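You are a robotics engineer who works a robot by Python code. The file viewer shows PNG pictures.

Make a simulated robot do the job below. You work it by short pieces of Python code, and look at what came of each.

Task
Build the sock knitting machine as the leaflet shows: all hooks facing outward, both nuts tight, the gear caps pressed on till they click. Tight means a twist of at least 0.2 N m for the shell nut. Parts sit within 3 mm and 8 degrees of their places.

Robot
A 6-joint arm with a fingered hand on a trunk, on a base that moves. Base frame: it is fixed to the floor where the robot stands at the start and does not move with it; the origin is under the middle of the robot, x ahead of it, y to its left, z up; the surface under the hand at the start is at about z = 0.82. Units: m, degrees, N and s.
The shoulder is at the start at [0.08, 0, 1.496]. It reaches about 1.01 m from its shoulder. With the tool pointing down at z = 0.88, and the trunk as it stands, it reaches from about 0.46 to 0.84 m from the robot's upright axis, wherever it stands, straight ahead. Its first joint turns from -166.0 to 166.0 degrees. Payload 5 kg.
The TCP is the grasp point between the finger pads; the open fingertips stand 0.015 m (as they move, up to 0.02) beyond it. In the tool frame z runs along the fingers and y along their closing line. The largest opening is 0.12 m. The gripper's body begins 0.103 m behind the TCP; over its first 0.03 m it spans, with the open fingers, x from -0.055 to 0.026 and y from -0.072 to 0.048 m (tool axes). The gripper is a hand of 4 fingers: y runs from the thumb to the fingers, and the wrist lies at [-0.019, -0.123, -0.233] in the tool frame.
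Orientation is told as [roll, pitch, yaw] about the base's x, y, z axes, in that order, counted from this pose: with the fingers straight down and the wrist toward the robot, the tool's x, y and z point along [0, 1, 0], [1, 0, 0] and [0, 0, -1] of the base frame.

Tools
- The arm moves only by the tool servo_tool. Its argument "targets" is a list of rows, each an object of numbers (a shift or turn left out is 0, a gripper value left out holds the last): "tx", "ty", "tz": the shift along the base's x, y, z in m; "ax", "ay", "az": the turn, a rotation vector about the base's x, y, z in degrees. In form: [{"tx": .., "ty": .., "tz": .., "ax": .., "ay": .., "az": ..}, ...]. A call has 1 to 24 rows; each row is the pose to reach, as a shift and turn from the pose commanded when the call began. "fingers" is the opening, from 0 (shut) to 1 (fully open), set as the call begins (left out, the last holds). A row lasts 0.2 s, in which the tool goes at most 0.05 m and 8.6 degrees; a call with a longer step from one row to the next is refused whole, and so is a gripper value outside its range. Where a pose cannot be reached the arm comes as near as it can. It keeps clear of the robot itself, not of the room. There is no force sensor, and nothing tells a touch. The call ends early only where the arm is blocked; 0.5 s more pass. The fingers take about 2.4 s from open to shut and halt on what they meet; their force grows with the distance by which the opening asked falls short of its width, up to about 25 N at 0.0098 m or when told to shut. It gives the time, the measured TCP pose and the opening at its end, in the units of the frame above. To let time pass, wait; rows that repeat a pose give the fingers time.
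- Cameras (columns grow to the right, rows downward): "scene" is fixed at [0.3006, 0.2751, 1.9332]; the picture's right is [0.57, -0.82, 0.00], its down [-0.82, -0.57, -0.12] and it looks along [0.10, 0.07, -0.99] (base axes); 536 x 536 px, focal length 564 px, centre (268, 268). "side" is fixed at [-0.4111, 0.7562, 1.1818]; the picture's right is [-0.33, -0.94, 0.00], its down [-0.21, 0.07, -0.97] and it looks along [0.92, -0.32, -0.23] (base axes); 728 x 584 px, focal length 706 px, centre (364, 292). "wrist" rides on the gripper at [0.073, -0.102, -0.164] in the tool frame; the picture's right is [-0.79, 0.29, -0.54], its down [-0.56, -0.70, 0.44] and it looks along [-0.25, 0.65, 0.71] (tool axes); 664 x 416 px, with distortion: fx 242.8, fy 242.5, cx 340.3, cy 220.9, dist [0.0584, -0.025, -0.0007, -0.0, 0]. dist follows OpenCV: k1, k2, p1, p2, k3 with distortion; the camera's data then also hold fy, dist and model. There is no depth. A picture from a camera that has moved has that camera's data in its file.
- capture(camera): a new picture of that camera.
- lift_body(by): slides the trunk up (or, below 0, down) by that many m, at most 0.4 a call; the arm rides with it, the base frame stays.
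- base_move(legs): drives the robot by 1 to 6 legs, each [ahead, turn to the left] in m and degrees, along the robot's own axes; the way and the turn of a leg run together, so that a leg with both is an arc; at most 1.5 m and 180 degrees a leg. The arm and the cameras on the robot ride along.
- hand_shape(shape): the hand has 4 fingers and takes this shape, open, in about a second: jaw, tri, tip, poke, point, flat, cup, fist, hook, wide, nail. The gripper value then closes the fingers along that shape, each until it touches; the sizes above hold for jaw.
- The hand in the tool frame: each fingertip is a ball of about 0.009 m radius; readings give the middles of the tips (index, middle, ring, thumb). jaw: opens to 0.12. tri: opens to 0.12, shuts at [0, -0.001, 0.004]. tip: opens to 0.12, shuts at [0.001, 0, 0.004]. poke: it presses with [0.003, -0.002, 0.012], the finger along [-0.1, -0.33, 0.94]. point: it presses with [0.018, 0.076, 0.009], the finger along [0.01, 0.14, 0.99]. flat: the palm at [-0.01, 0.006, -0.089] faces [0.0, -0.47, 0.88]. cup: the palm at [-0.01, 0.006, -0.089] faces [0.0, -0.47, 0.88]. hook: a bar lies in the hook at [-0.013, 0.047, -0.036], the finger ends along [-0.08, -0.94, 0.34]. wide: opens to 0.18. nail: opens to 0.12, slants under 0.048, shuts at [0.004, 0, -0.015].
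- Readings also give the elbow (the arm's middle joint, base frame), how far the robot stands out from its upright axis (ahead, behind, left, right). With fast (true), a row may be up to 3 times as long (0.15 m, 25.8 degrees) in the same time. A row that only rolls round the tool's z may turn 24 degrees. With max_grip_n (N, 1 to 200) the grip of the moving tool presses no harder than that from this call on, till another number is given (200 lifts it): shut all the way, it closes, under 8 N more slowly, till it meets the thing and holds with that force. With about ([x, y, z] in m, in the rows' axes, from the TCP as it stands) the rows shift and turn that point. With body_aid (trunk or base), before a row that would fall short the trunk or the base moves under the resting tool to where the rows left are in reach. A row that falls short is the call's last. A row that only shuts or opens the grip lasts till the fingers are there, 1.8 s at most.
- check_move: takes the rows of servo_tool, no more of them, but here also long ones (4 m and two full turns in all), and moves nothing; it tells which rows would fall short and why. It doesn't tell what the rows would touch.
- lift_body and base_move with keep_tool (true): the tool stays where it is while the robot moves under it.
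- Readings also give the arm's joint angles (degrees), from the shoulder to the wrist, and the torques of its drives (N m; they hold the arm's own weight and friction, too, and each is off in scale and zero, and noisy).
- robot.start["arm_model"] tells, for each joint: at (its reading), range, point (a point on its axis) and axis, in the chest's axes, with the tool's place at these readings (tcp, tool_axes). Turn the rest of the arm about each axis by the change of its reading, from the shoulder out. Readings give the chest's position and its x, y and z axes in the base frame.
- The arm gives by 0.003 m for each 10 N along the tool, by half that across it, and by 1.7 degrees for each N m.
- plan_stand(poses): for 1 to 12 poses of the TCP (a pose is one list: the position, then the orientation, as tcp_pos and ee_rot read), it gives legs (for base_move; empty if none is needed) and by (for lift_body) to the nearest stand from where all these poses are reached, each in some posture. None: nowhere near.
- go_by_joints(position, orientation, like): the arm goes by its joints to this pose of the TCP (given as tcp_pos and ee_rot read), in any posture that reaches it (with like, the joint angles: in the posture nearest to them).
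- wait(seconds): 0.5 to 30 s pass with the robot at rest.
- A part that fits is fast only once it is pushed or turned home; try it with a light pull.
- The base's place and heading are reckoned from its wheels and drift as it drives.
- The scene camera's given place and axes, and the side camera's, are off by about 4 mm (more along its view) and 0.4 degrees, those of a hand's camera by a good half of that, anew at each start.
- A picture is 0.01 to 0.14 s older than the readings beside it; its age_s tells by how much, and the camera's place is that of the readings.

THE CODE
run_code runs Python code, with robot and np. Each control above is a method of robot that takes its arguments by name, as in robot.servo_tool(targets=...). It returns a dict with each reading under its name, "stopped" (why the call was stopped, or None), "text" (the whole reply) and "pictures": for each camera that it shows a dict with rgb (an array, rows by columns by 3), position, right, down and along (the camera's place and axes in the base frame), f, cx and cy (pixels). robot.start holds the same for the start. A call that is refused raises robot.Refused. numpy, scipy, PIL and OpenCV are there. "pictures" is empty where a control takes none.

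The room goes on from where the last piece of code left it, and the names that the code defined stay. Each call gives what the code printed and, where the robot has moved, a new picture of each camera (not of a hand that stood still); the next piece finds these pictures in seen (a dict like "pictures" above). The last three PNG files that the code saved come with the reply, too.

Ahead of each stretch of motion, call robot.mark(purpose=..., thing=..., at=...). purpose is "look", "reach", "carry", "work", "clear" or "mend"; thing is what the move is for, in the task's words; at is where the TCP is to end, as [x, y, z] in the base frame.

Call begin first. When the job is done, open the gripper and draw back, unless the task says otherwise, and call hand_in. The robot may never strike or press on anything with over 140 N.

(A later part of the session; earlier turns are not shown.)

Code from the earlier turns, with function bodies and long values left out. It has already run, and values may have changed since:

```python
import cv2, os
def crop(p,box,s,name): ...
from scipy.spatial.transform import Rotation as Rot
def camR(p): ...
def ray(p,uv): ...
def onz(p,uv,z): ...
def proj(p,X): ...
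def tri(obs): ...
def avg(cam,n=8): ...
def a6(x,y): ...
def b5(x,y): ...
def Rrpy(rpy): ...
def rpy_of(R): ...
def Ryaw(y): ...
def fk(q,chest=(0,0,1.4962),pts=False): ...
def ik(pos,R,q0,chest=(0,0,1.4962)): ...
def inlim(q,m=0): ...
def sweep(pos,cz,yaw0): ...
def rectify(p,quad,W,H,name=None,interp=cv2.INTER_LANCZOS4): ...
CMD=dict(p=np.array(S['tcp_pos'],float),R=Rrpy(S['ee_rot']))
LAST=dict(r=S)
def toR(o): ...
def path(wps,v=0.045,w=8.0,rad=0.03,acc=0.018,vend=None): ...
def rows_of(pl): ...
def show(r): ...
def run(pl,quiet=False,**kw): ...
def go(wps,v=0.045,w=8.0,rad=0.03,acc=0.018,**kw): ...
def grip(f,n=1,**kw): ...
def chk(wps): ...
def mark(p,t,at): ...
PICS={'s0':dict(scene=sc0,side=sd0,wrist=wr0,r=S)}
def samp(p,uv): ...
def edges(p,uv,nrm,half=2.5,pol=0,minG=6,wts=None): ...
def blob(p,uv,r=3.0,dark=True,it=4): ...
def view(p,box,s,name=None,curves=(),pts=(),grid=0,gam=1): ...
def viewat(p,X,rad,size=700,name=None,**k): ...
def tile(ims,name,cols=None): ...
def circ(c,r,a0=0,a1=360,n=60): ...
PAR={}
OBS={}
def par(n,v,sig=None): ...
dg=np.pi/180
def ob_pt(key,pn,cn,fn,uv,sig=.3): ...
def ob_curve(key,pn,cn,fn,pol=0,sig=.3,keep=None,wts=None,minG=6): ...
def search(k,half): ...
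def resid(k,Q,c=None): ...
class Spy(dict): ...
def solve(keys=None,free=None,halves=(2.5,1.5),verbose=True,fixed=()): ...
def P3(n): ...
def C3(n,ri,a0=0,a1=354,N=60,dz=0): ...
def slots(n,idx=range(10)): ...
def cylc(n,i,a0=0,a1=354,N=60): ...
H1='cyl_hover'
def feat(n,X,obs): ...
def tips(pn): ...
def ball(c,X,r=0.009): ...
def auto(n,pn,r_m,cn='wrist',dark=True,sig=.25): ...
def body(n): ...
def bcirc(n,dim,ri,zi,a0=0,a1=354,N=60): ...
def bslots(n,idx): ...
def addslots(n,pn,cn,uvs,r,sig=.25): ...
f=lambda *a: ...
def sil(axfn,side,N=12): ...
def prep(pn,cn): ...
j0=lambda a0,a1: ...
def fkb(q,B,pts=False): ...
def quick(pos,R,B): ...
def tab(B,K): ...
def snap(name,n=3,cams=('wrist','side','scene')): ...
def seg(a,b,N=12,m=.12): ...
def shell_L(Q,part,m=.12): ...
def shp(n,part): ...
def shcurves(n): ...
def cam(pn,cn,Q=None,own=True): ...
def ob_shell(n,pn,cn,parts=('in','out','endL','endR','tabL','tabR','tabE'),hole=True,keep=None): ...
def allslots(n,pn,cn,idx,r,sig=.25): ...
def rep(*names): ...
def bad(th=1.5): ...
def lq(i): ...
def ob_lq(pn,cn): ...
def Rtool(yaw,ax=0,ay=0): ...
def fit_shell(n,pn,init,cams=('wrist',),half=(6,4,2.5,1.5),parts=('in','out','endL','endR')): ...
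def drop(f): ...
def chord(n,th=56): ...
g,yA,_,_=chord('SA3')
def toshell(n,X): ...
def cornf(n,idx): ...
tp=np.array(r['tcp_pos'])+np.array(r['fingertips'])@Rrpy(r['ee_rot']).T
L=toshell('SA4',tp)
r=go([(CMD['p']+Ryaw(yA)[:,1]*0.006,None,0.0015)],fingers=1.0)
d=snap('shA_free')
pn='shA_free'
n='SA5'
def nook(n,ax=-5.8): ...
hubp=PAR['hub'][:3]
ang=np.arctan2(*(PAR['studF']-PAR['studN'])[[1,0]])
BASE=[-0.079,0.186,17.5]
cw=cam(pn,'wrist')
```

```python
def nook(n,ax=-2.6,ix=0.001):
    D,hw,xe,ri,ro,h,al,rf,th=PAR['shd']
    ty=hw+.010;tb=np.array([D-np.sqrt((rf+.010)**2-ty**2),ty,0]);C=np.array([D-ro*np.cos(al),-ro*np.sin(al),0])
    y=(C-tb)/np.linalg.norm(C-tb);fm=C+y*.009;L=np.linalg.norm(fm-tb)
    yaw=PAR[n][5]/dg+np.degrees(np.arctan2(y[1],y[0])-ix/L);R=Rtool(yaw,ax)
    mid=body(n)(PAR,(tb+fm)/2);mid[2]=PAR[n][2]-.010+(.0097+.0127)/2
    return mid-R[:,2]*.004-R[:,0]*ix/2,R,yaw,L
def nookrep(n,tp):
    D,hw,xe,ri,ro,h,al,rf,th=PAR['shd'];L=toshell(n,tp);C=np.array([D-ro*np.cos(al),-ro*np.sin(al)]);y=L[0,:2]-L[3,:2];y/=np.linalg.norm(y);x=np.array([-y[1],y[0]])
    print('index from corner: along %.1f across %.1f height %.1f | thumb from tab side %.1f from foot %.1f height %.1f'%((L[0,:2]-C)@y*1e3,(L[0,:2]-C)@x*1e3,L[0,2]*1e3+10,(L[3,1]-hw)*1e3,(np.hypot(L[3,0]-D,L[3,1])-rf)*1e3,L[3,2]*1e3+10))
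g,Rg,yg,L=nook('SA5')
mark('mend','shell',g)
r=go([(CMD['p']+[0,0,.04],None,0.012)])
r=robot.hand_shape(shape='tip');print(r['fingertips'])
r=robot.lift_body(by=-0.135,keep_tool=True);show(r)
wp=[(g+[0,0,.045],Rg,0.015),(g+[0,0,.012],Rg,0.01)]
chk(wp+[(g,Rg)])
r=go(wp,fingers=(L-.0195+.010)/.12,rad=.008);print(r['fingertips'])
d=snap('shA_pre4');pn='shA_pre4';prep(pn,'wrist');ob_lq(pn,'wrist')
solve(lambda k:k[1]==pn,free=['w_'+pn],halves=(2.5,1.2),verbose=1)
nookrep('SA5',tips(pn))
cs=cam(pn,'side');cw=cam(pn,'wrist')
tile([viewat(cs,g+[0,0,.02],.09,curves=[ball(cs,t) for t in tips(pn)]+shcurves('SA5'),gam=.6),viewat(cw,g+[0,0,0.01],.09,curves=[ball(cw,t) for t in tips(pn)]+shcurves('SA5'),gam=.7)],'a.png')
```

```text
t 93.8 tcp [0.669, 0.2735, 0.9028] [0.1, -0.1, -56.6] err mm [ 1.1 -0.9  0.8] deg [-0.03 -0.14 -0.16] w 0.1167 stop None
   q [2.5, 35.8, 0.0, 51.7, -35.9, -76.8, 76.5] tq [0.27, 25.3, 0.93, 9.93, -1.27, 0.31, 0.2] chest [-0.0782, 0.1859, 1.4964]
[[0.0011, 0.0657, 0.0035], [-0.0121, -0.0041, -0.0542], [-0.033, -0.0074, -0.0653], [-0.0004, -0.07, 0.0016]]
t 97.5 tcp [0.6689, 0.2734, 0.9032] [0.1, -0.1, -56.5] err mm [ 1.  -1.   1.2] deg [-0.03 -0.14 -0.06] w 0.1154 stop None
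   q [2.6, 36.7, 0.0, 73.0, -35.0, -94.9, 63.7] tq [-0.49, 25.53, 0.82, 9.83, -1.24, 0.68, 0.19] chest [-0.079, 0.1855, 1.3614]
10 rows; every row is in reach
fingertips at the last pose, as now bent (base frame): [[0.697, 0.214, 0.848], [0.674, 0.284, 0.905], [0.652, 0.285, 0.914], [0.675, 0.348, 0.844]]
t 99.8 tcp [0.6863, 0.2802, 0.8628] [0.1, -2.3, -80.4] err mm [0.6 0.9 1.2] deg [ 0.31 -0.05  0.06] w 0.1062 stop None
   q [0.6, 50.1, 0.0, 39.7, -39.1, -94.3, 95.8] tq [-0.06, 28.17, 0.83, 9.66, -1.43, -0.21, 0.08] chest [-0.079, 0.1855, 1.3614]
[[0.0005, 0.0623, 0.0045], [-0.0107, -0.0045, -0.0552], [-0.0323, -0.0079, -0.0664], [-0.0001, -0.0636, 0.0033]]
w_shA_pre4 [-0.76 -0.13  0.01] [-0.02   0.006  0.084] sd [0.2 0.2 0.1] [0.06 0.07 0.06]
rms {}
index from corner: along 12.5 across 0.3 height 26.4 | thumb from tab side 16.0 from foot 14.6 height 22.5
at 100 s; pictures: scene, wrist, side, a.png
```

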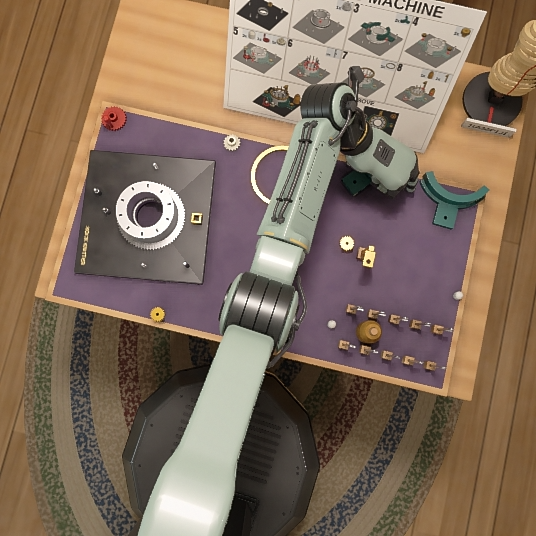

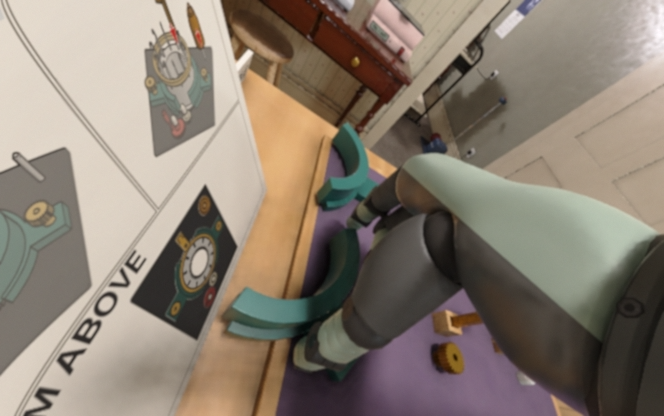

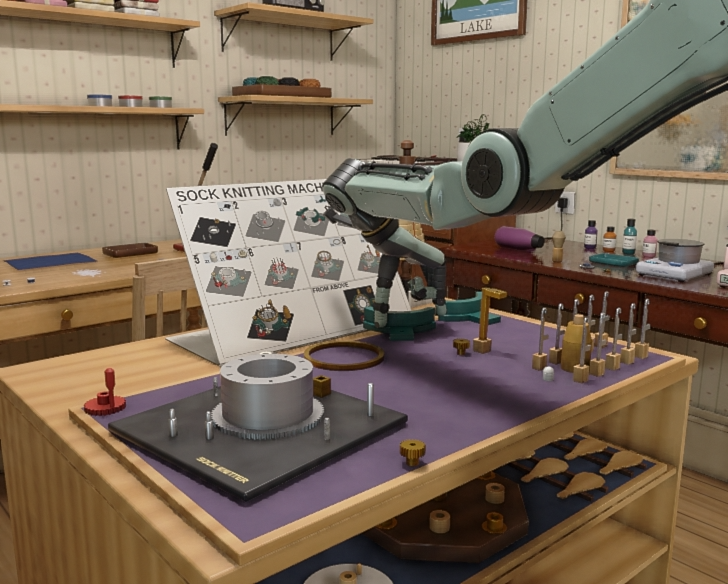

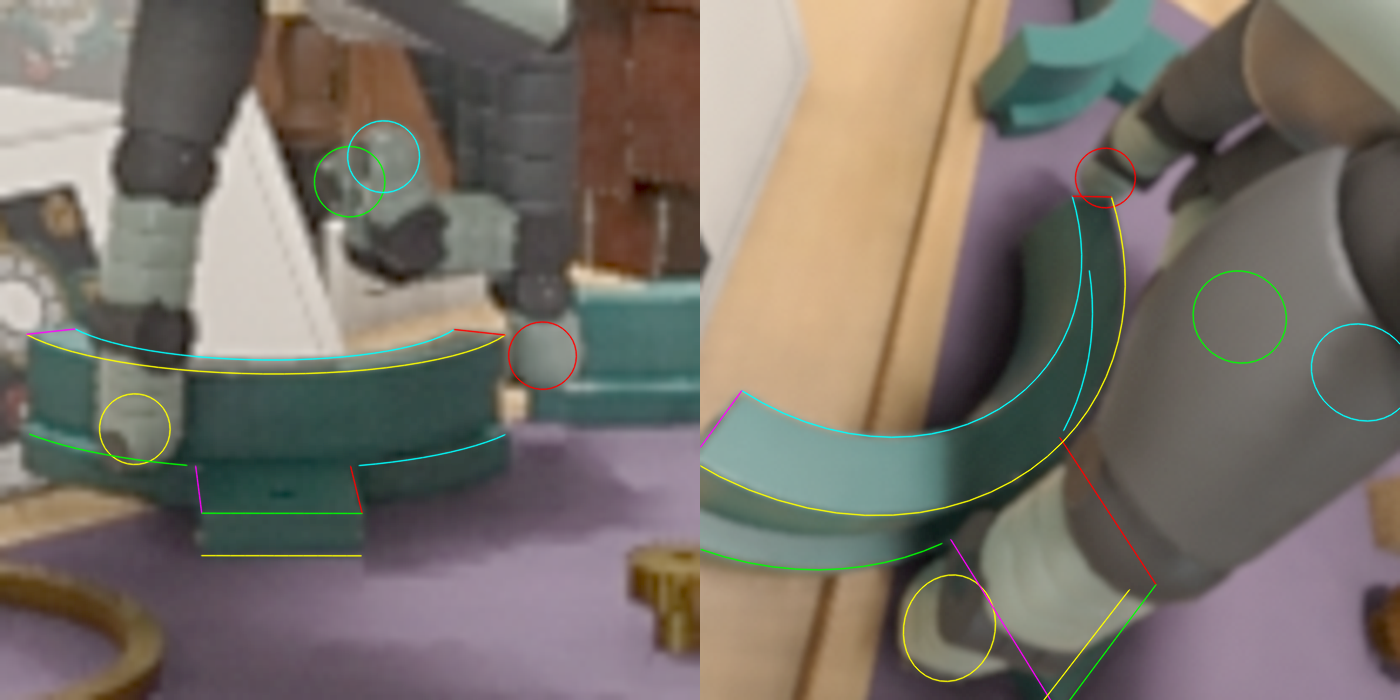

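```python
def uncrop(c,X,rad,xy,size=700):
    cc=np.round(proj(c,X));h=int(np.ceil(rad/np.linalg.norm(np.array(X)-c['position'])*c['f']));return cc-h+np.array(xy)*2*h/size
def intool(pn,c,uv,x):
    r=PICS[pn]['r'];R=Rrpy(r['ee_rot']);o=(c['position']-np.array(r['tcp_pos']))@R;dv=ray(c,uv)@R;return o+dv*(x-o[0])/dv[0]
for xy in[(405,278),(360,265),(470,275),(510,268)]: print(intool(pn,cs,uncrop(cs,g+[0,0,.02],.09,xy),-.012))
r=PICS[pn]['r'];R=Rrpy(r['ee_rot']);tp=np.array(r['tcp_pos'])
lines=[tp+np.array([[-.012,-.02,z],[-.012,.06,z]])@R.T for z in(-.015,-.02,-.025,-.03)]
viewat(cs,g+[0,0,.03],.075,1100,'a.png',curves=lines,gam=.6)
```

```text
[-0.012   0.011  -0.0276]
[-0.012  -0.0026 -0.0332]
[-0.012   0.0311 -0.0253]
[-0.012   0.0436 -0.0253]
at 100 s; pictures: a.png
```

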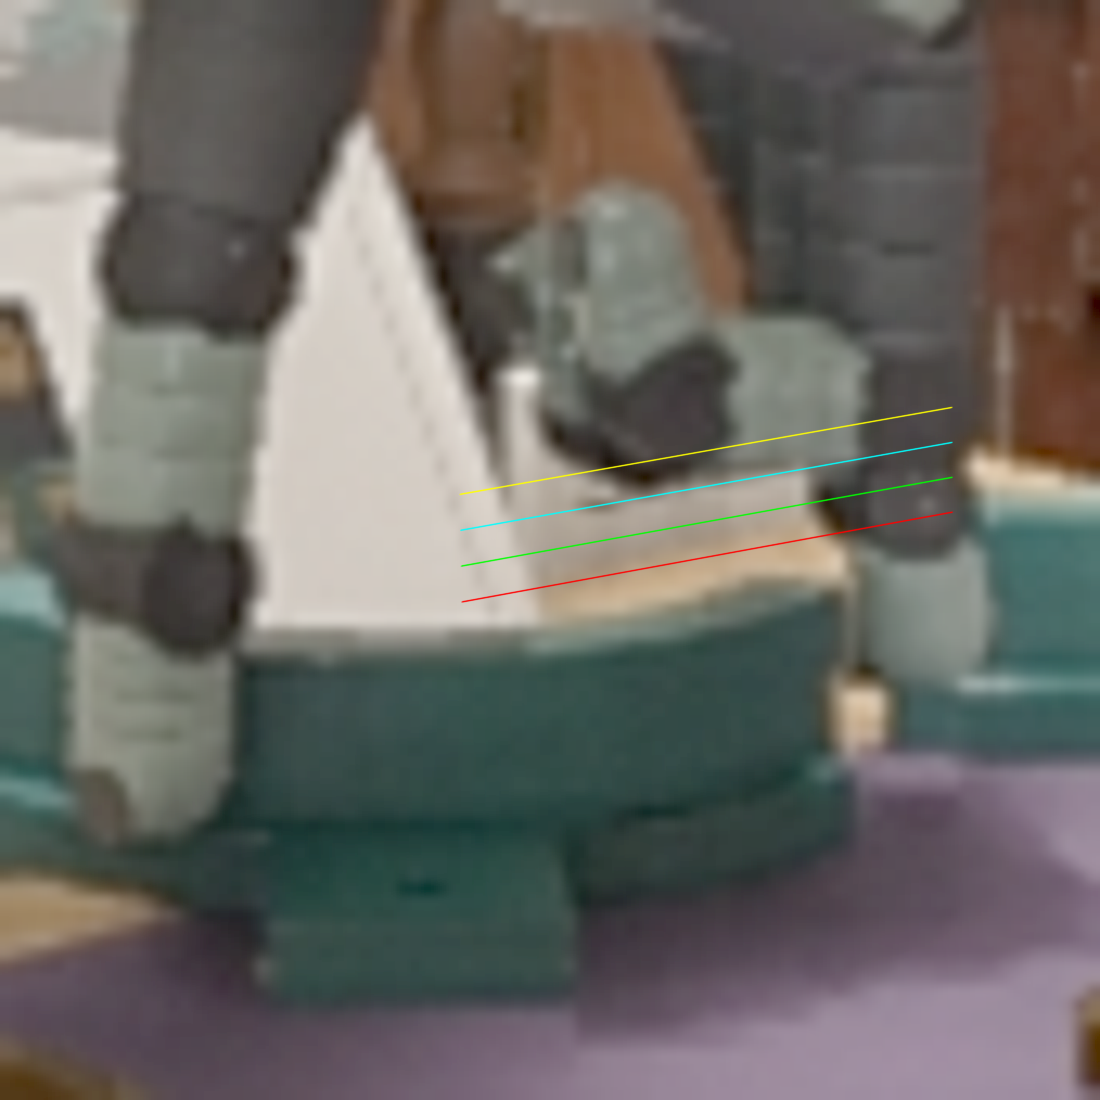

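```python
p=CMD['p']+Ryaw(yg)[:,1]*.002+[0,0,-.0142]
r=go([(p,None,0.004)]);print(r['fingertips']);nookrep('SA5',np.array(r['tcp_pos'])+np.array(r['fingertips'])@Rrpy(r['ee_rot']).T)
r=grip(0.66,max_grip_n=20);print(r['fingertips']);nookrep('SA5',np.array(r['tcp_pos'])+np.array(r['fingertips'])@Rrpy(r['ee_rot']).T)
d=snap('shA_grip4');pn='shA_grip4'
cs=cam(pn,'side');cw=cam(pn,'wrist')
tile([viewat(cs,g+[0,0,.02],.09,curves=[ball(cs,t) for t in tips(pn)]+shcurves('SA5'),gam=.6),viewat(cw,g+[0,0,0.01],.09,curves=[ball(cw,t) for t in tips(pn)]+shcurves('SA5'),gam=.7)],'a.png')
```

```text
t 101.0 tcp [0.6882, 0.2782, 0.8475] [0.2, -2.3, -80.4] err mm [2.2 0.9 0.1] deg [ 0.33 -0.15  0.06] w 0.1062 stop None
   q [0.7, 50.6, 0.0, 36.2, -39.0, -91.8, 97.6] tq [-0.15, 28.19, 1.01, 9.72, -1.32, -0.2, 0.14] chest [-0.0792, 0.1854, 1.3614]
[[0.0005, 0.0623, 0.0045], [-0.0107, -0.0045, -0.0552], [-0.0323, -0.0079, -0.0664], [-0.0001, -0.0636, 0.0033]]
index from corner: along 14.8 across 1.9 height 11.1 | thumb from tab side 14.7 from foot 11.9 height 7.2
t 102.3 tcp [0.6868, 0.2773, 0.8478] [0.2, -1.9, -80.4] err mm [0.8 0.  0.4] deg [ 0.72 -0.08  0.06] w 0.0946 stop None
   q [0.9, 50.6, 0.0, 36.4, -38.7, -91.9, 97.4] tq [0.28, 26.63, 0.7, 7.69, -1.32, -0.45, 0.08] chest [-0.0792, 0.1856, 1.3614]
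[[0.0004, 0.0522, 0.0057], [-0.0115, -0.0053, -0.0635], [-0.0337, -0.0084, -0.0723], [0.0002, -0.056, 0.0042]]
index from corner: along 5.3 across 0.3 height 9.4 | thumb from tab side 6.9 from foot 6.4 height 7.3
at 102 s; pictures: scene, wrist, side, a.png
```

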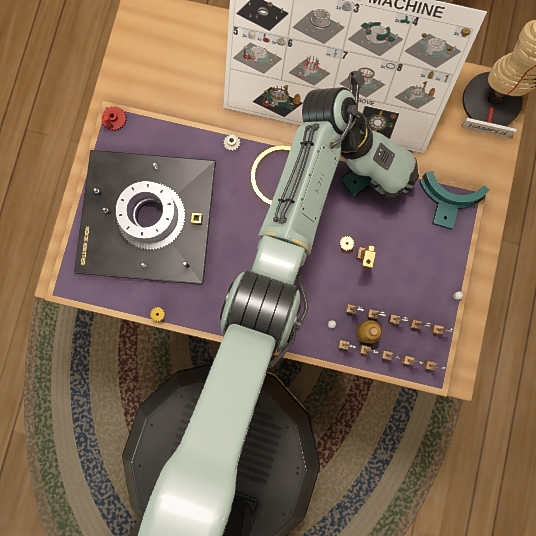

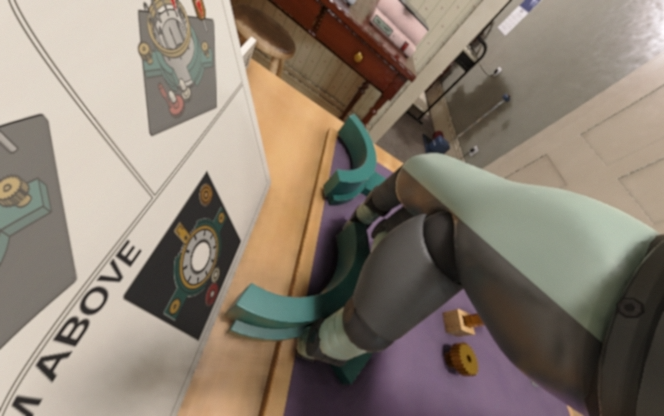

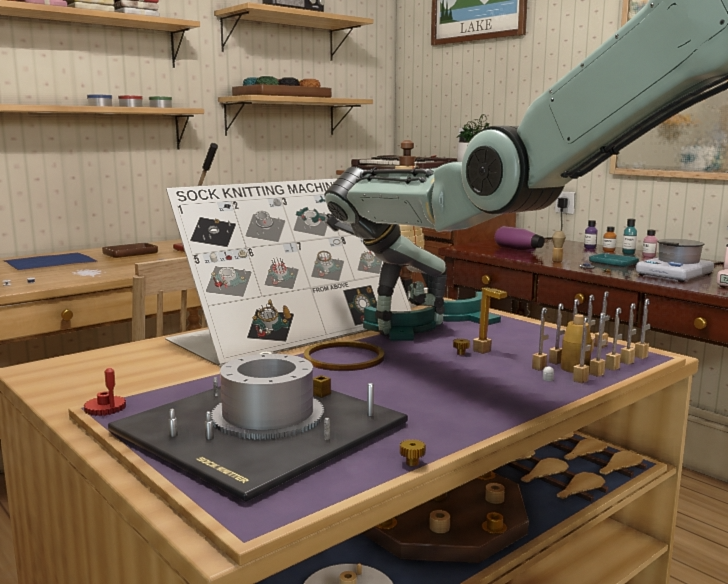

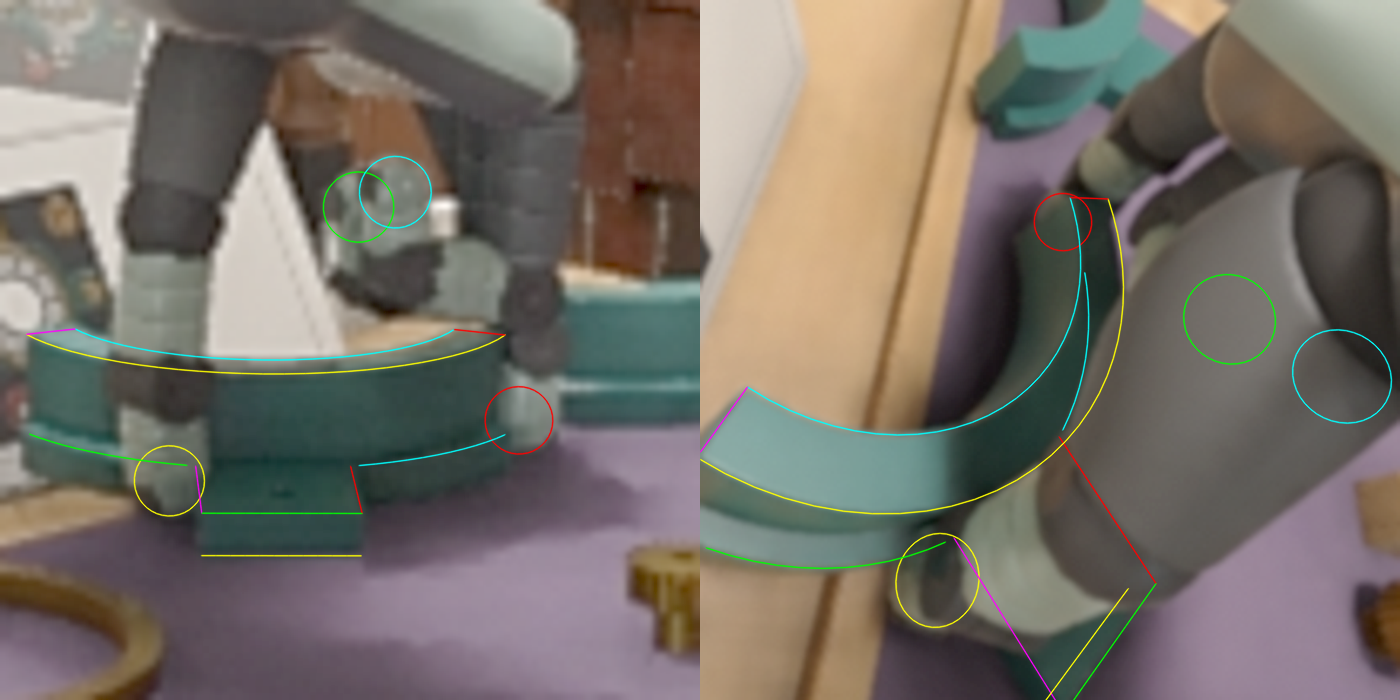

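```python
mark('carry','shell',(0.326,0.557,0.86))
r=go([(CMD['p']+[0,0,.013],None,0.003)]);print(r['fingertips'])
d=snap('shA_lift5');pn='shA_lift5';prep(pn,'wrist');ob_lq(pn,'wrist')
solve(lambda k:k[1]==pn,free=['w_'+pn],halves=(2.5,1.2),verbose=0)
dp=np.array(r['tcp_pos'])-PICS['shA_grip4']['r']['tcp_pos']
cs=cam(pn,'side');cw=cam(pn,'wrist');c2=[c+dp for c in shcurves('SA5')]
tile([viewat(cs,g+[0,0,.02],.09,curves=c2,gam=.6),viewat(cw,g+[0,0.02,0.01],.1,curves=c2,gam=.7)],'a.png')
```

```text
t 103.6 tcp [0.6862, 0.2764, 0.8591] [0.1, -2.6, -80.5] err mm [ 0.2 -0.9 -1.3] deg [ 0.02 -0.1  -0.04] w 0.0942 stop None
   q [0.6, 50.1, 0.0, 39.2, -39.5, -94.1, 96.0] tq [-0.41, 30.5, 1.05, 10.52, -1.75, -0.11, 0.2] chest [-0.0789, 0.1855, 1.3614]
[[-0.0005, 0.0521, 0.005], [-0.0112, -0.0023, -0.0689], [-0.0342, -0.005, -0.0773], [-0.0004, -0.0565, 0.0049]]
at 104 s; pictures: scene, wrist, side, a.png
```

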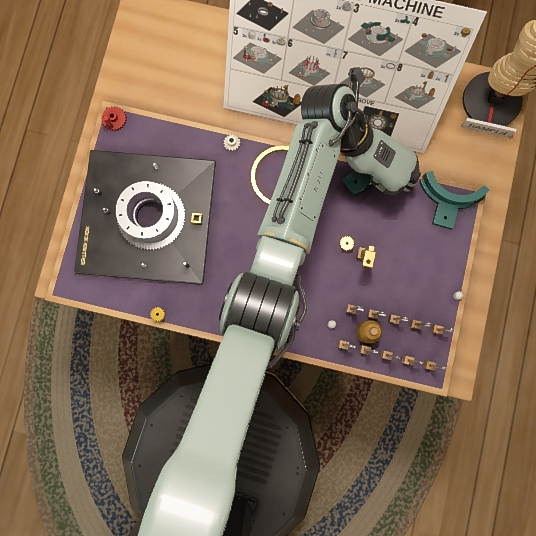

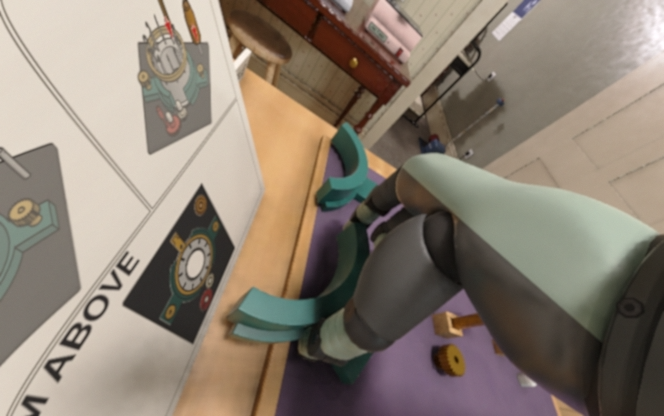

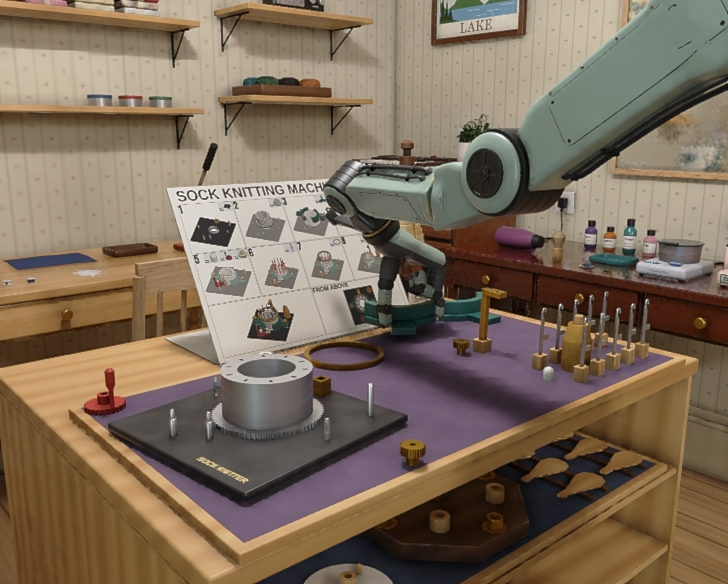

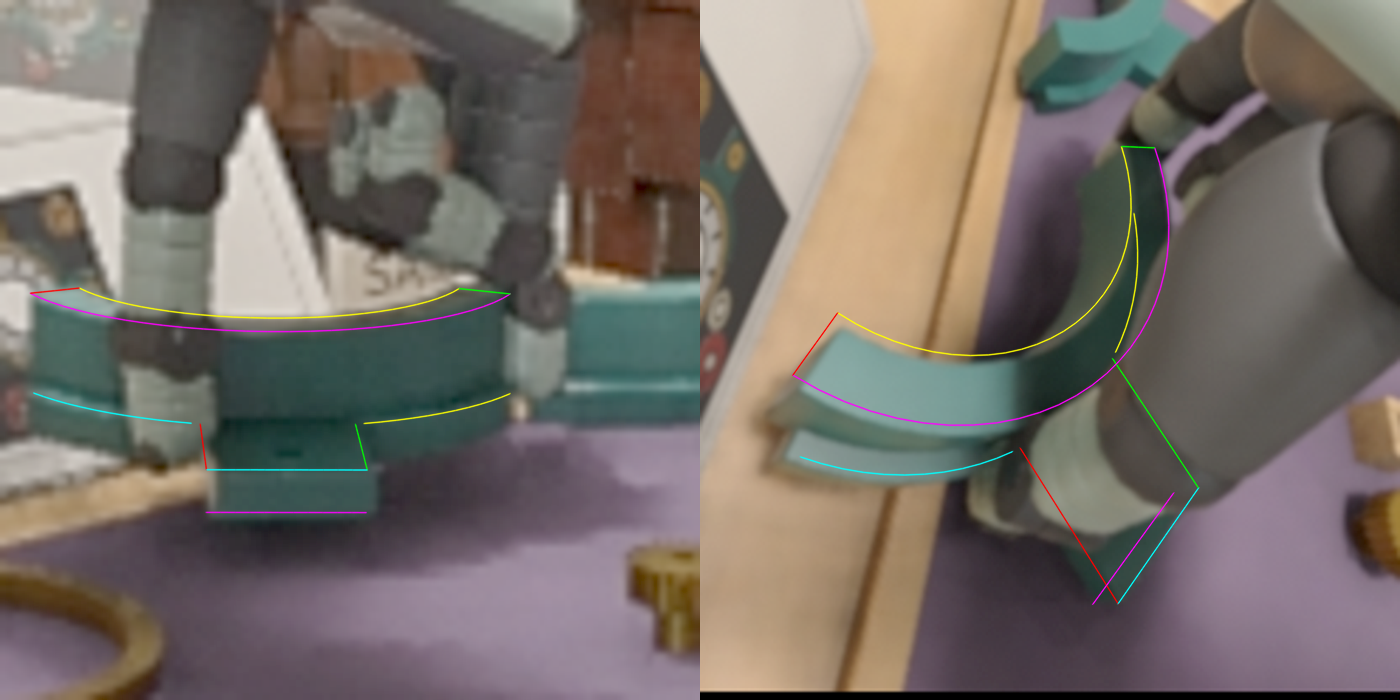

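```python
def Rof(v): return Rot.from_rotvec([v[3],v[4],0]).as_matrix()@Rot.from_rotvec([0,0,v[5]]).as_matrix()
def vof(p,R):
    ax=np.cross([0,0,1.],R[:,2]);s=np.linalg.norm(ax);rv=ax/max(s,1e-12)*np.arctan2(s,R[2,2]);Z=Rot.from_rotvec(-rv).as_matrix()@R
    return np.r_[p,rv[:2],np.arctan2(Z[1,0],Z[0,0])]
CT=None
def tcp_true(pn):
    """TCP pose that goes with the fitted wrist camera of this picture"""
    global CT
    if CT is None:
        L=[]
        for k,dd in PICS.items():
            r=dd['r'];R=Rrpy(r['ee_rot']);L.append(np.r_[(np.array(dd['wrist']['position'])-r['tcp_pos'])@R,Rot.from_matrix((camR(dd['wrist'])@R).T).as_rotvec()])
        m=np.median(L,0);CT=(m[:3],Rot.from_rotvec(m[3:]).as_matrix().T)
    a=cam(pn,'wrist');dv=PAR['c_wrist'];Rc=cv2.Rodrigues(dv[3:])[0].T@CT[1];oc=CT[0]+CT[1].T@dv[:3]
    R=camR(a).T@Rc;return a['position']-R@oc,R
def inhand(n,pn):
    p,R=tcp_true(pn);return (PAR[n][:3]-p)@R,R.T@Rof(PAR[n])
def tcp_for(ih,v):
    R=Rof(v)@ih[1].T;return np.array(v[:3])-R@ih[0],R
def held(ih,p,R): return vof(p+R@ih[0],R@ih[1])
def keepw(pn,margin=3):
    # wrist pixels not covered by the thumb (rough polygon)
    poly=np.array([(664,150),(410,160),(392,215),(358,262),(345,300),(296,335),(288,375),(330,390),(664,416)],np.float32)
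    return lambda uv:np.array([cv2.pointPolygonTest(poly,(float(u),float(v)),True)<-margin for u,v in uv])
def fit_held_shell(n,pn,init,side=('tabE','botE','out','in'),sidehole=True,scene=False,halves=(5,3,2,1.2)):
    drop(lambda k:k[0].startswith(n));par(n,init,[.01,.01,.01,.06,.06,.1])
    ob_shell(n,pn,'wrist',('in','endL','footL'),hole=False,keep=keepw(pn));ob_shell(n,pn,'wrist',('out',),hole=False,keep=keepw(pn,6))
    solve(lambda k:k[0].startswith(n),free=[n],halves=halves[:2],verbose=0)
    if side: ob_shell(n,pn,'side',side,hole=sidehole)
    if scene: ob_shell(n,pn,'scene',('tabL','tabR','tabE'))
    return solve(lambda k:k[0].startswith(n),free=[n],halves=halves[2:],verbose=2)
fit_held_shell('HA',pn,PAR['SA5']+np.r_[dp+[0,-.001,-.001],0,0,.02],side=('botE',),scene=True)
IH=inhand('HA',pn);print(PAR['HA'][3:]/dg,IH[0],tcp_true(pn)[0])
tile([viewat(cam(pn,cn),g+[0,0.02,.02],.09,600,curves=shcurves('HA'),gam=.6,pts=[o['uv'][o['ok']] for k,o in OBS.items() if k[0][:2]=='HA' and k[2]==cn and o.get('curve')]) for cn in('side','wrist','scene')],'a.png')
uN=np.array([np.cos(ang),np.sin(ang),0])
vT=PAR['TN'].copy();vT[2]=0.8545+0.032;pT,RT=tcp_for(IH,vT);print(pT,rpy_of(RT))
wp=[(CMD['p']+[0,0,.04],None,.015),(np.r_[(pT-uN*.05+[.06,-.07,0])[:2],.915],RT,.035),(np.r_[(pT-uN*.04)[:2],.912],RT,.02),(pT-uN*.004,RT,.01)]
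chk(wp)
```

```text
HA [ 0.6452  0.3127  0.8547 -0.0165  0.0282 -0.3313] sd [0.24 0.2  0.18 3.79 8.98 4.22]
rms {'HAin shA_lift5 wrist': (0.43, 29), 'HAendL shA_lift5 wrist': (1.49, 2), 'HAfootL shA_lift5 wrist': (0.37, 7), 'HAout shA_lift5 wrist': (0.33, 9), 'HAbotE shA_lift5 side': (0.1, 12), 'HAhole shA_lift5 side': (3.53, 2), 'HAtabL shA_lift5 scene': (0.13, 9), 'HAtabR shA_lift5 scene': (0.51, 9), 'HAtabE shA_lift5 scene': (0.5, 12), 'HAhole shA_lift5 scene': (0.63, 2)}
[ -0.9453   1.6147 -18.9812] [-0.035  -0.0429  0.003 ] [0.6868 0.2763 0.8597]
[0.3304 0.559  0.8921] [  1.7329  -2.0741 -31.5237]
23 rows; would fall short: row 16, 17, 18, 19, 20, 21, 22 (row 16: joint 5 at its end (1 is at the shoulder); short by 0.018 m and 0.0 degrees; another posture of the arm reaches the last pose; with body_aid the robot looks for a place from which the rows are in reach)
fingertips at the last pose, as now bent (base frame): [[0.372, 0.53, 0.889], [0.316, 0.549, 0.96], [0.302, 0.53, 0.967], [0.279, 0.586, 0.886]]
at 104 s; pictures: scene, wrist, side, a.png
```

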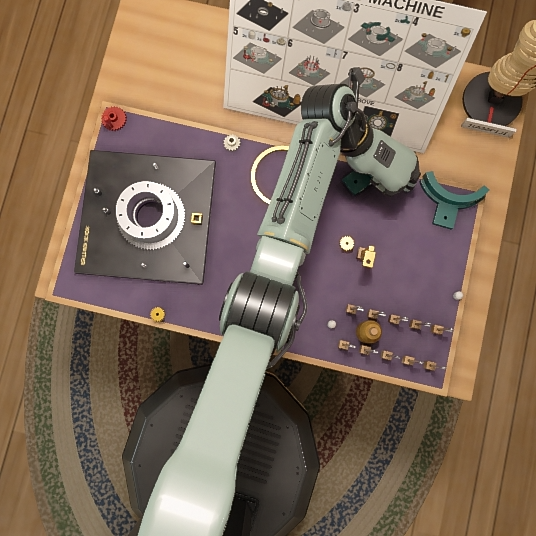

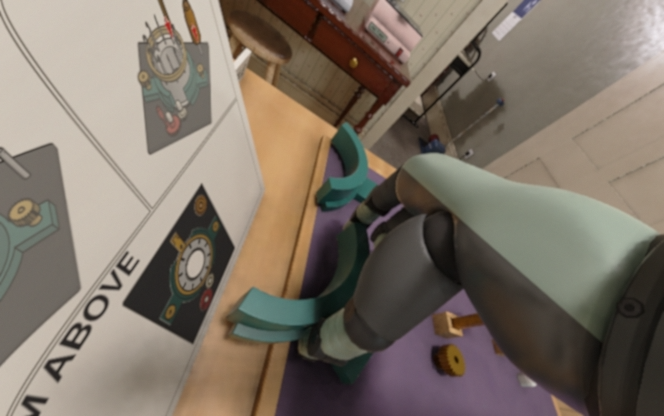

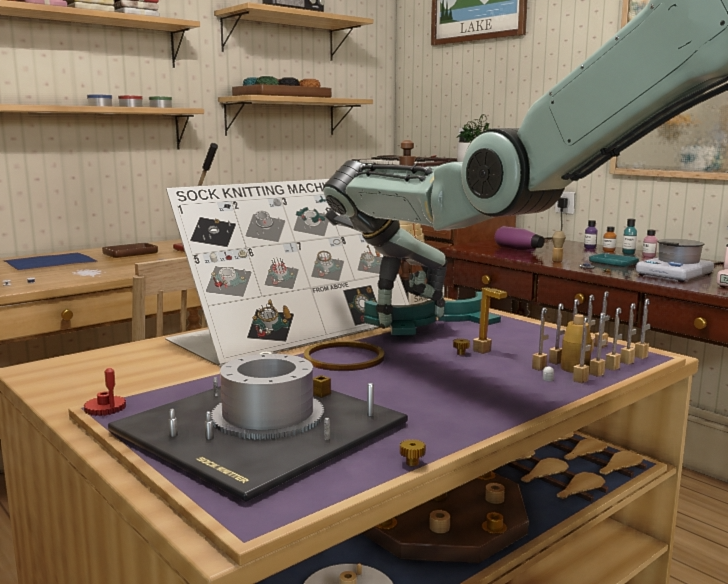

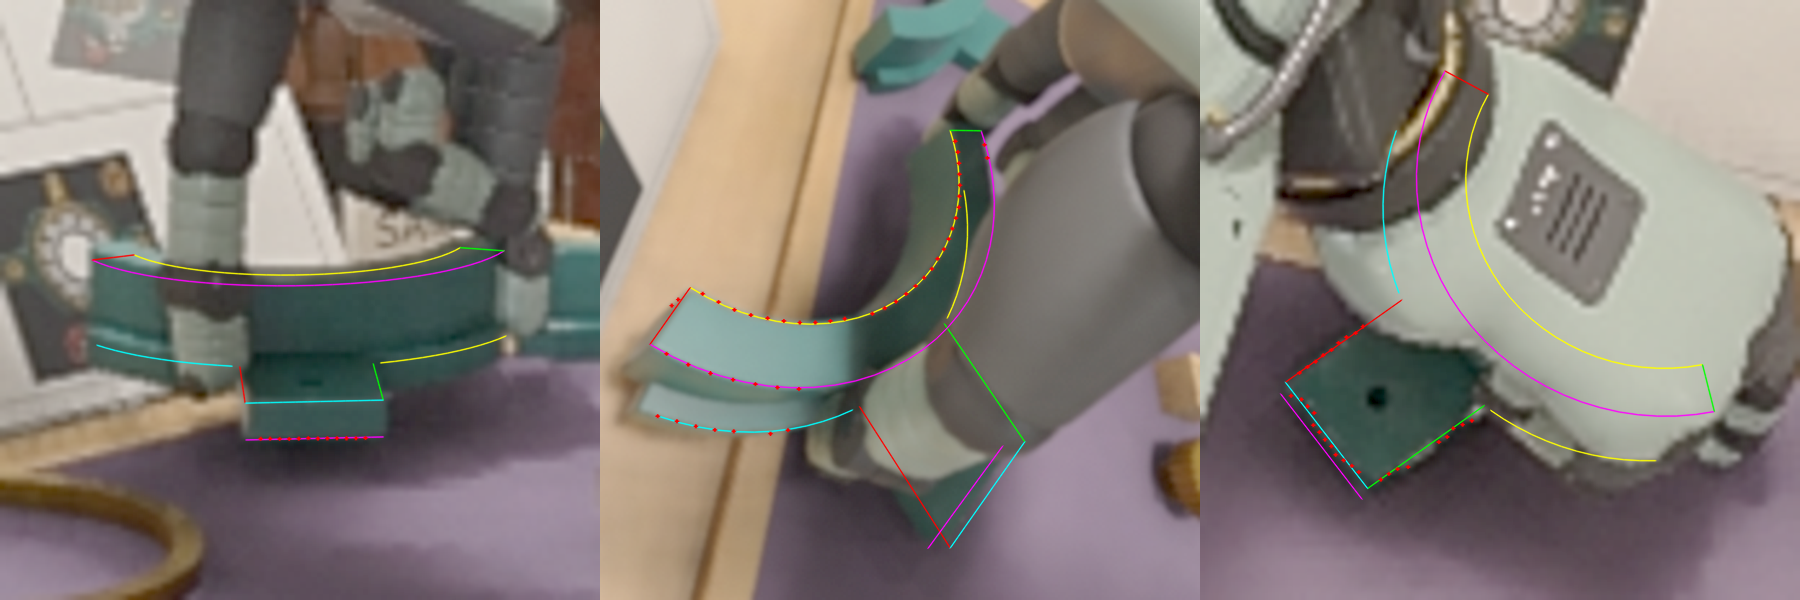

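```python
IH=(IH[0],tcp_true(pn)[1].T@Rof(np.r_[0,0,0,0,0,PAR['HA'][5]]))
pT,RT=tcp_for(IH,vT)
r=robot.lift_body(by=0.05);LAST['r']=r;CMD['p']=CMD['p']+[0,0,.05];show(r)
wp=[(np.r_[(pT-uN*.035+[.06,-.07,0])[:2],.915],RT,.035),(np.r_[(pT-uN*.035)[:2],.912],RT,.02),(pT-uN*.005+[0,0,.002],RT,.008)]
pl=path(wp,acc=.01,rad=.02);k=np.unique(np.linspace(0,len(pl)-1,min(24,len(pl))).round().astype(int));t=robot.check_move(targets=rows_of([pl[i] for i in k]))['text'];print(len(pl),t)
assert 'every row' in t
r=run(pl);print(r['fingertips'])
d=snap('shA_over');pn='shA_over';prep(pn,'wrist')
v0=held(IH,*tcp_true(pn));par('HA2',v0)
tile([viewat(cam(pn,cn),body('HA2')(PAR,[.03,0,0]),.09,700,curves=shcurves('HA2'),gam=.6,grid=10) for cn in('side','wrist','scene')],'a.png',2)
```

```text
t 104.8 tcp [0.687, 0.2782, 0.9103] [0.0, -2.7, -80.4] err mm [ 1.   0.9 -0.1] deg [-0.1  -0.02  0.06] w 0.0943 stop None
   q [0.6, 50.1, 0.0, 39.4, -39.5, -94.2, 95.9] tq [-0.35, 30.12, 0.82, 10.58, -1.77, -0.17, 0.22] chest [-0.0778, 0.1866, 1.4105]
22 every row is in reach
fingertips at the last pose, as now bent (base frame): [[0.371, 0.53, 0.891], [0.315, 0.551, 0.962], [0.301, 0.532, 0.97], [0.278, 0.586, 0.886]]
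t 109.7 tcp [0.3267, 0.5569, 0.8915] [0.1, -2.7, -31.6] err mm [ 0.6  0.2 -2. ] deg [ 0.12 -0.02 -0.14] w 0.0943 stop None
   q [-45.4, 12.0, 0.0, 101.4, -42.9, -110.5, 77.8] tq [0.05, 17.3, 1.12, 10.68, -1.61, 0.34, 0.23] chest [-0.0783, 0.1867, 1.4105]
[[0.0004, 0.0529, 0.0046], [-0.0108, -0.0035, -0.0702], [-0.0342, -0.005, -0.0773], [-0.0002, -0.0559, 0.0043]]
at 110 s; pictures: scene, wrist, side, a.png
```

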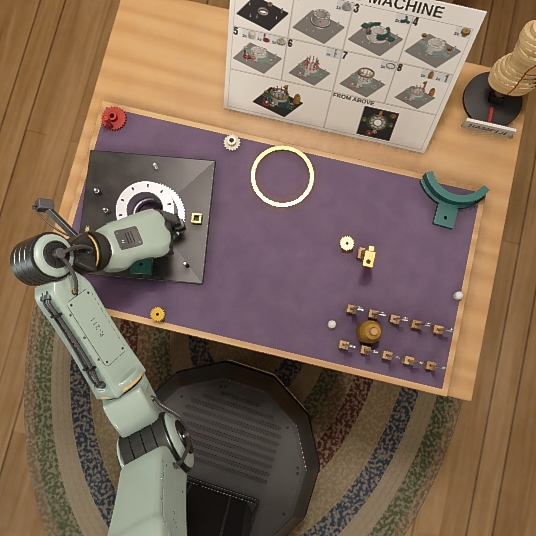

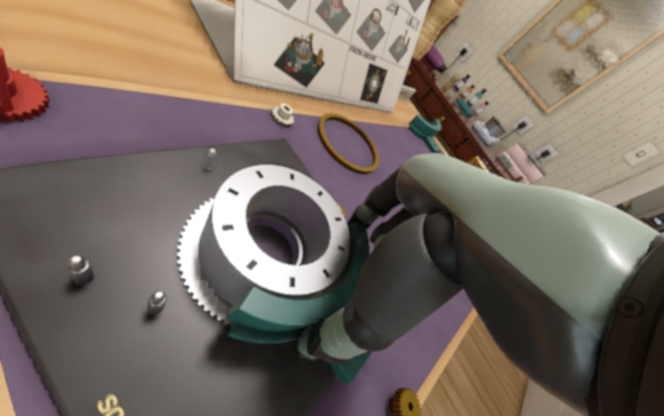

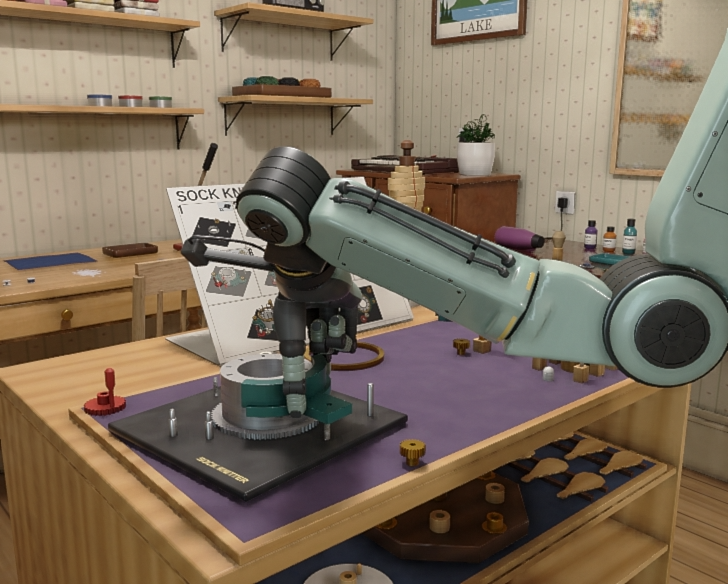

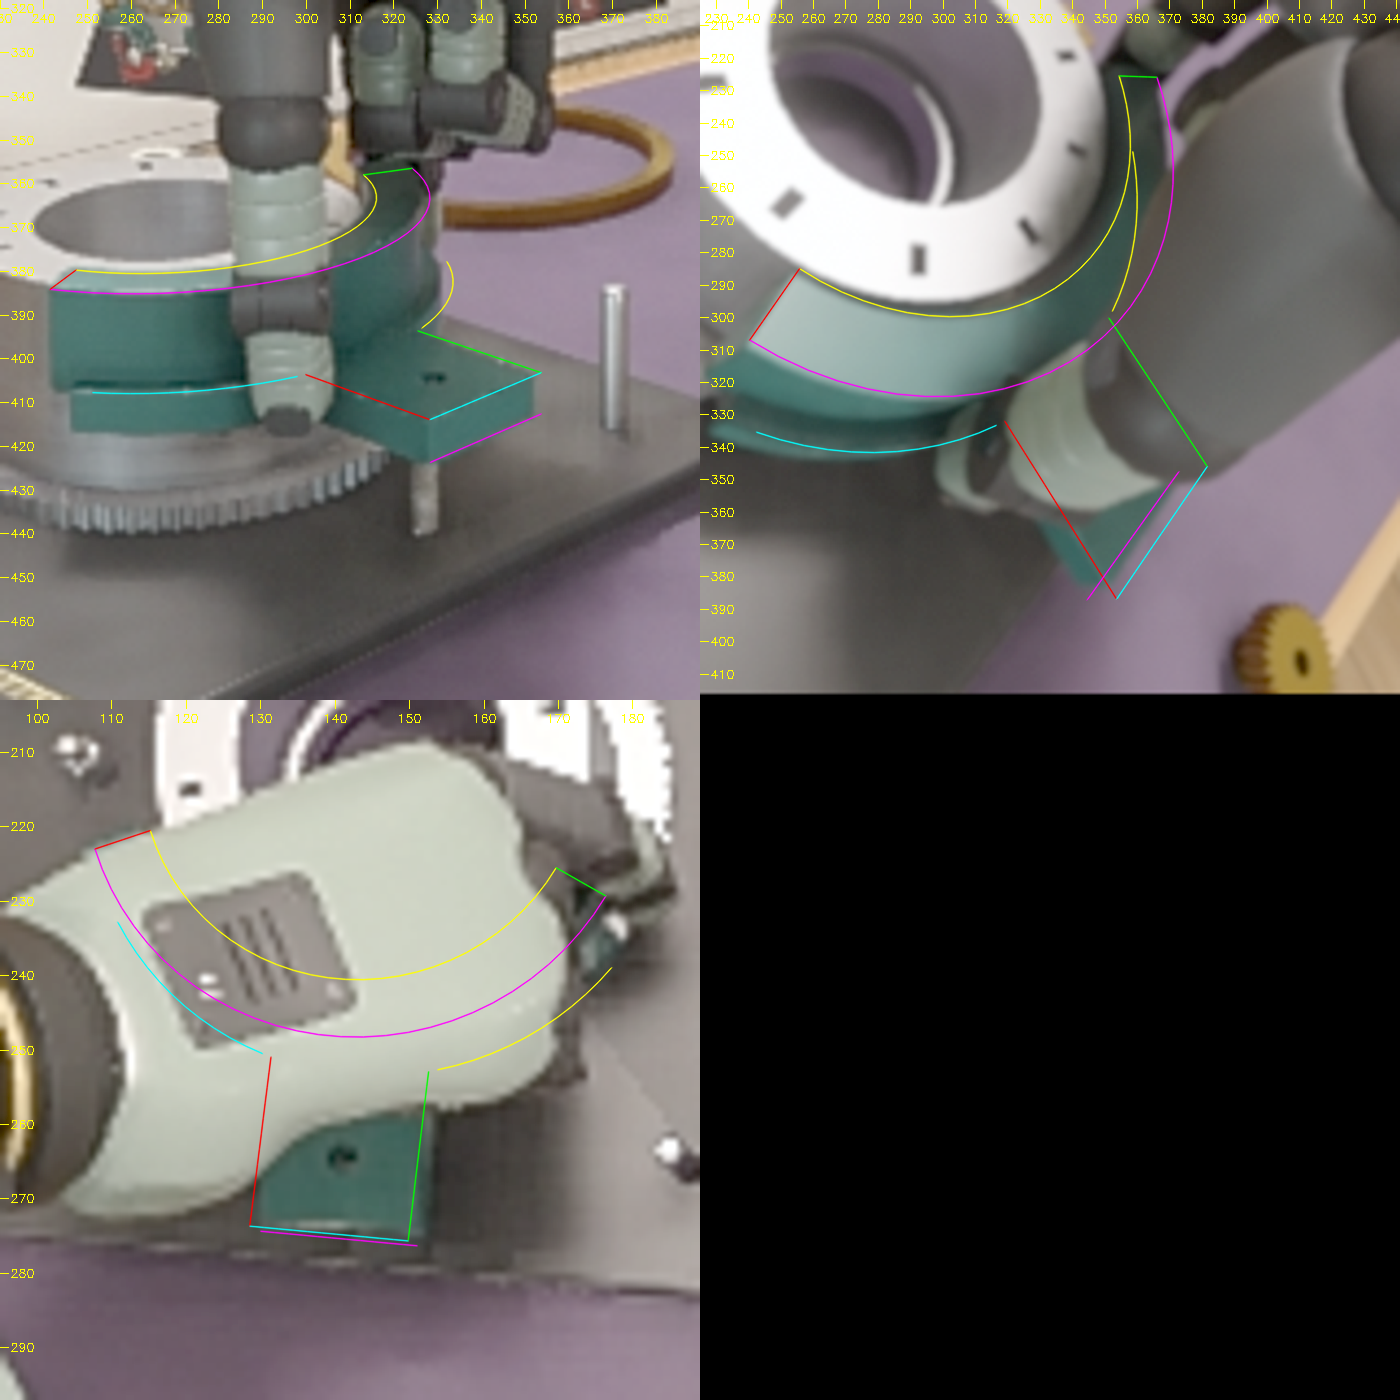

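```python
print(allslots('cyl1',pn,'wrist',range(10),6).T.mean(1))
ob_curve('cyl1i',pn,'wrist',bcirc('cyl1','cyldim',1,None),pol=1);ob_curve('cyl1o',pn,'wrist',bcirc('cyl1','cyldim',2,None),pol=-1,minG=25)
ob_curve('ring_in',pn,'wrist',C3('ring',3),sig=.5);ob_curve('ring_out',pn,'wrist',C3('ring',4),sig=.5);ob_lq(pn,'wrist');print(auto('idler',pn,.003),auto('nutB',pn,.003))
par('rad',[.003,.003,.0025,.004,.003],.001)  # stud, -, post tip, post body, pin
def vax(n,ri,z0,z1): return lambda Q:(Q[n][:3]-[0,0,z0],Q[n][:3]-[0,0,z1],Q['rad'][ri])
def ob_shaft(n,pn,cn,ri,z0,z1,sig=.35,tag=''):
    for s in(-1,1): ob_curve(n+'sil%d%d'%(s,ri)+tag,pn,cn,sil(vax(n,ri,z0,z1),s,10),sig=sig)
for n in('studN','studF'): ob_shaft(n,H1,'side',0,.003,.021)
ob_shaft('pin',H1,'side',4,.003,.035)
for n in('postC','postI'): ob_shaft(n,H1,'side',2,.003,.009);ob_shaft(n,H1,'side',3,.014,.028)
SD=solve(lambda k:k[0][:2]!='HA',halves=(1.5,1.2),verbose=0)
rep('c_wrist','c_side','c_scene','c_odo','w_'+pn,'rad','studN','studF','postC','postI','pin','hub','cyl1');bad()
def shaftc(n,c,ri,z0,z1): return [sil(vax(n,ri,z0,z1),s,2)(PAR,c) for s in(-1,1)]+[circ(PAR[n][:3]-[0,0,z0],PAR['rad'][ri])]
ims=[]
for n,ri in(('studN',0),('studF',0),('postI',2),('postC',2)):
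    for pn_,cn in((H1,'side'),(H1,'scene'),('s0','wrist'),('cyl_done','wrist') if n=='studN' else('shA_over','wrist')):
        c=cam(pn_,cn);ims.append(viewat(c,PAR[n][:3]-[0,0,.01],.018,330,curves=shaftc(n,c,ri,0,.025 if ri==0 else .011)+([] if ri==0 else shaftc(n,c,3,.012,.032))))
tile(ims,'a.png',4)
```

```text
[0.8  0.56]
[0.21 0.51] [-0.26  0.75]
c_wrist [-0.54 -0.76 -1.97] [-0.07 -0.09 -0.2 ]
c_side [1.3  4.55 2.43] [ 0.1   0.12 -0.01]
c_scene [ 3.55 -0.5   2.34] [ 0.33 -0.16  0.14]
c_odo [-4.11  3.3   0.02] [0.   0.   0.54]
w_shA_over [-0.01 -0.15  0.25] [ 0.13  0.08 -0.03]
rad [0.003  0.003  0.0016 0.0022 0.0019] [0.1 1.  0.1 0.1 0.1]
studN [0.2763 0.5521 0.8695] [0.8 0.8 0.9]
studF [0.447  0.6508 0.8704] [1.1 0.8 1. ]
postC [0.3396 0.7111 0.877 ] [0.9 0.9 0.8]
postI [0.3194 0.6741 0.8768] [0.8 0.8 0.9]
pin [0.3235 0.4847 0.8852] [0.8 0.7 1. ]
hub [0.3619 0.6015 0.86   0.0283 0.032 ] [0.7 0.8 0.9 0.1 0.1]
cyl1 [ 0.3619  0.6007  0.9053  0.0003 -0.0007  0.5239] [0.7 0.7 0.6 1.6 1.7 2. ]
{'cylHslots cyl_over scene': (0.74, 4), 'cylHsl cyl_over side': (0.66, 4), 'cylHsr cyl_over side': (0.72, 4), 'cylHj cyl_over wrist': (0.47, 5), 'SBendR cyl_pre wrist': (0.78, 3), 'SBendR shA_hov wrist': (0.65, 4), 'lq3 cyl_pre wrist': (0.77, 2), 'lq3 cyl_grip wrist': (0.65, 2), 'SBendL shA_pre wrist': (0.72, 4), 'SA4hole shA_out side': (0.63, 2), 'nutA shA_free wrist': (2.29, 2), 'SA5hole shA_free wrist': (0.68, 2), 'SA5endL shA_free wrist': (0.68, 3), 'HAin shA_lift5 wrist': (0.66, 29), 'HAendL shA_lift5 wrist': (1.99, 2), 'HAhole shA_lift5 side': (3.43, 2), 'HAhole shA_lift5 scene': (0.69, 2), 'cyl1slots shA_over wrist': (2.41, 20), 'studFsil10 cyl_hover side': (0.55, 8)}
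at 110 s; pictures: a.png
```

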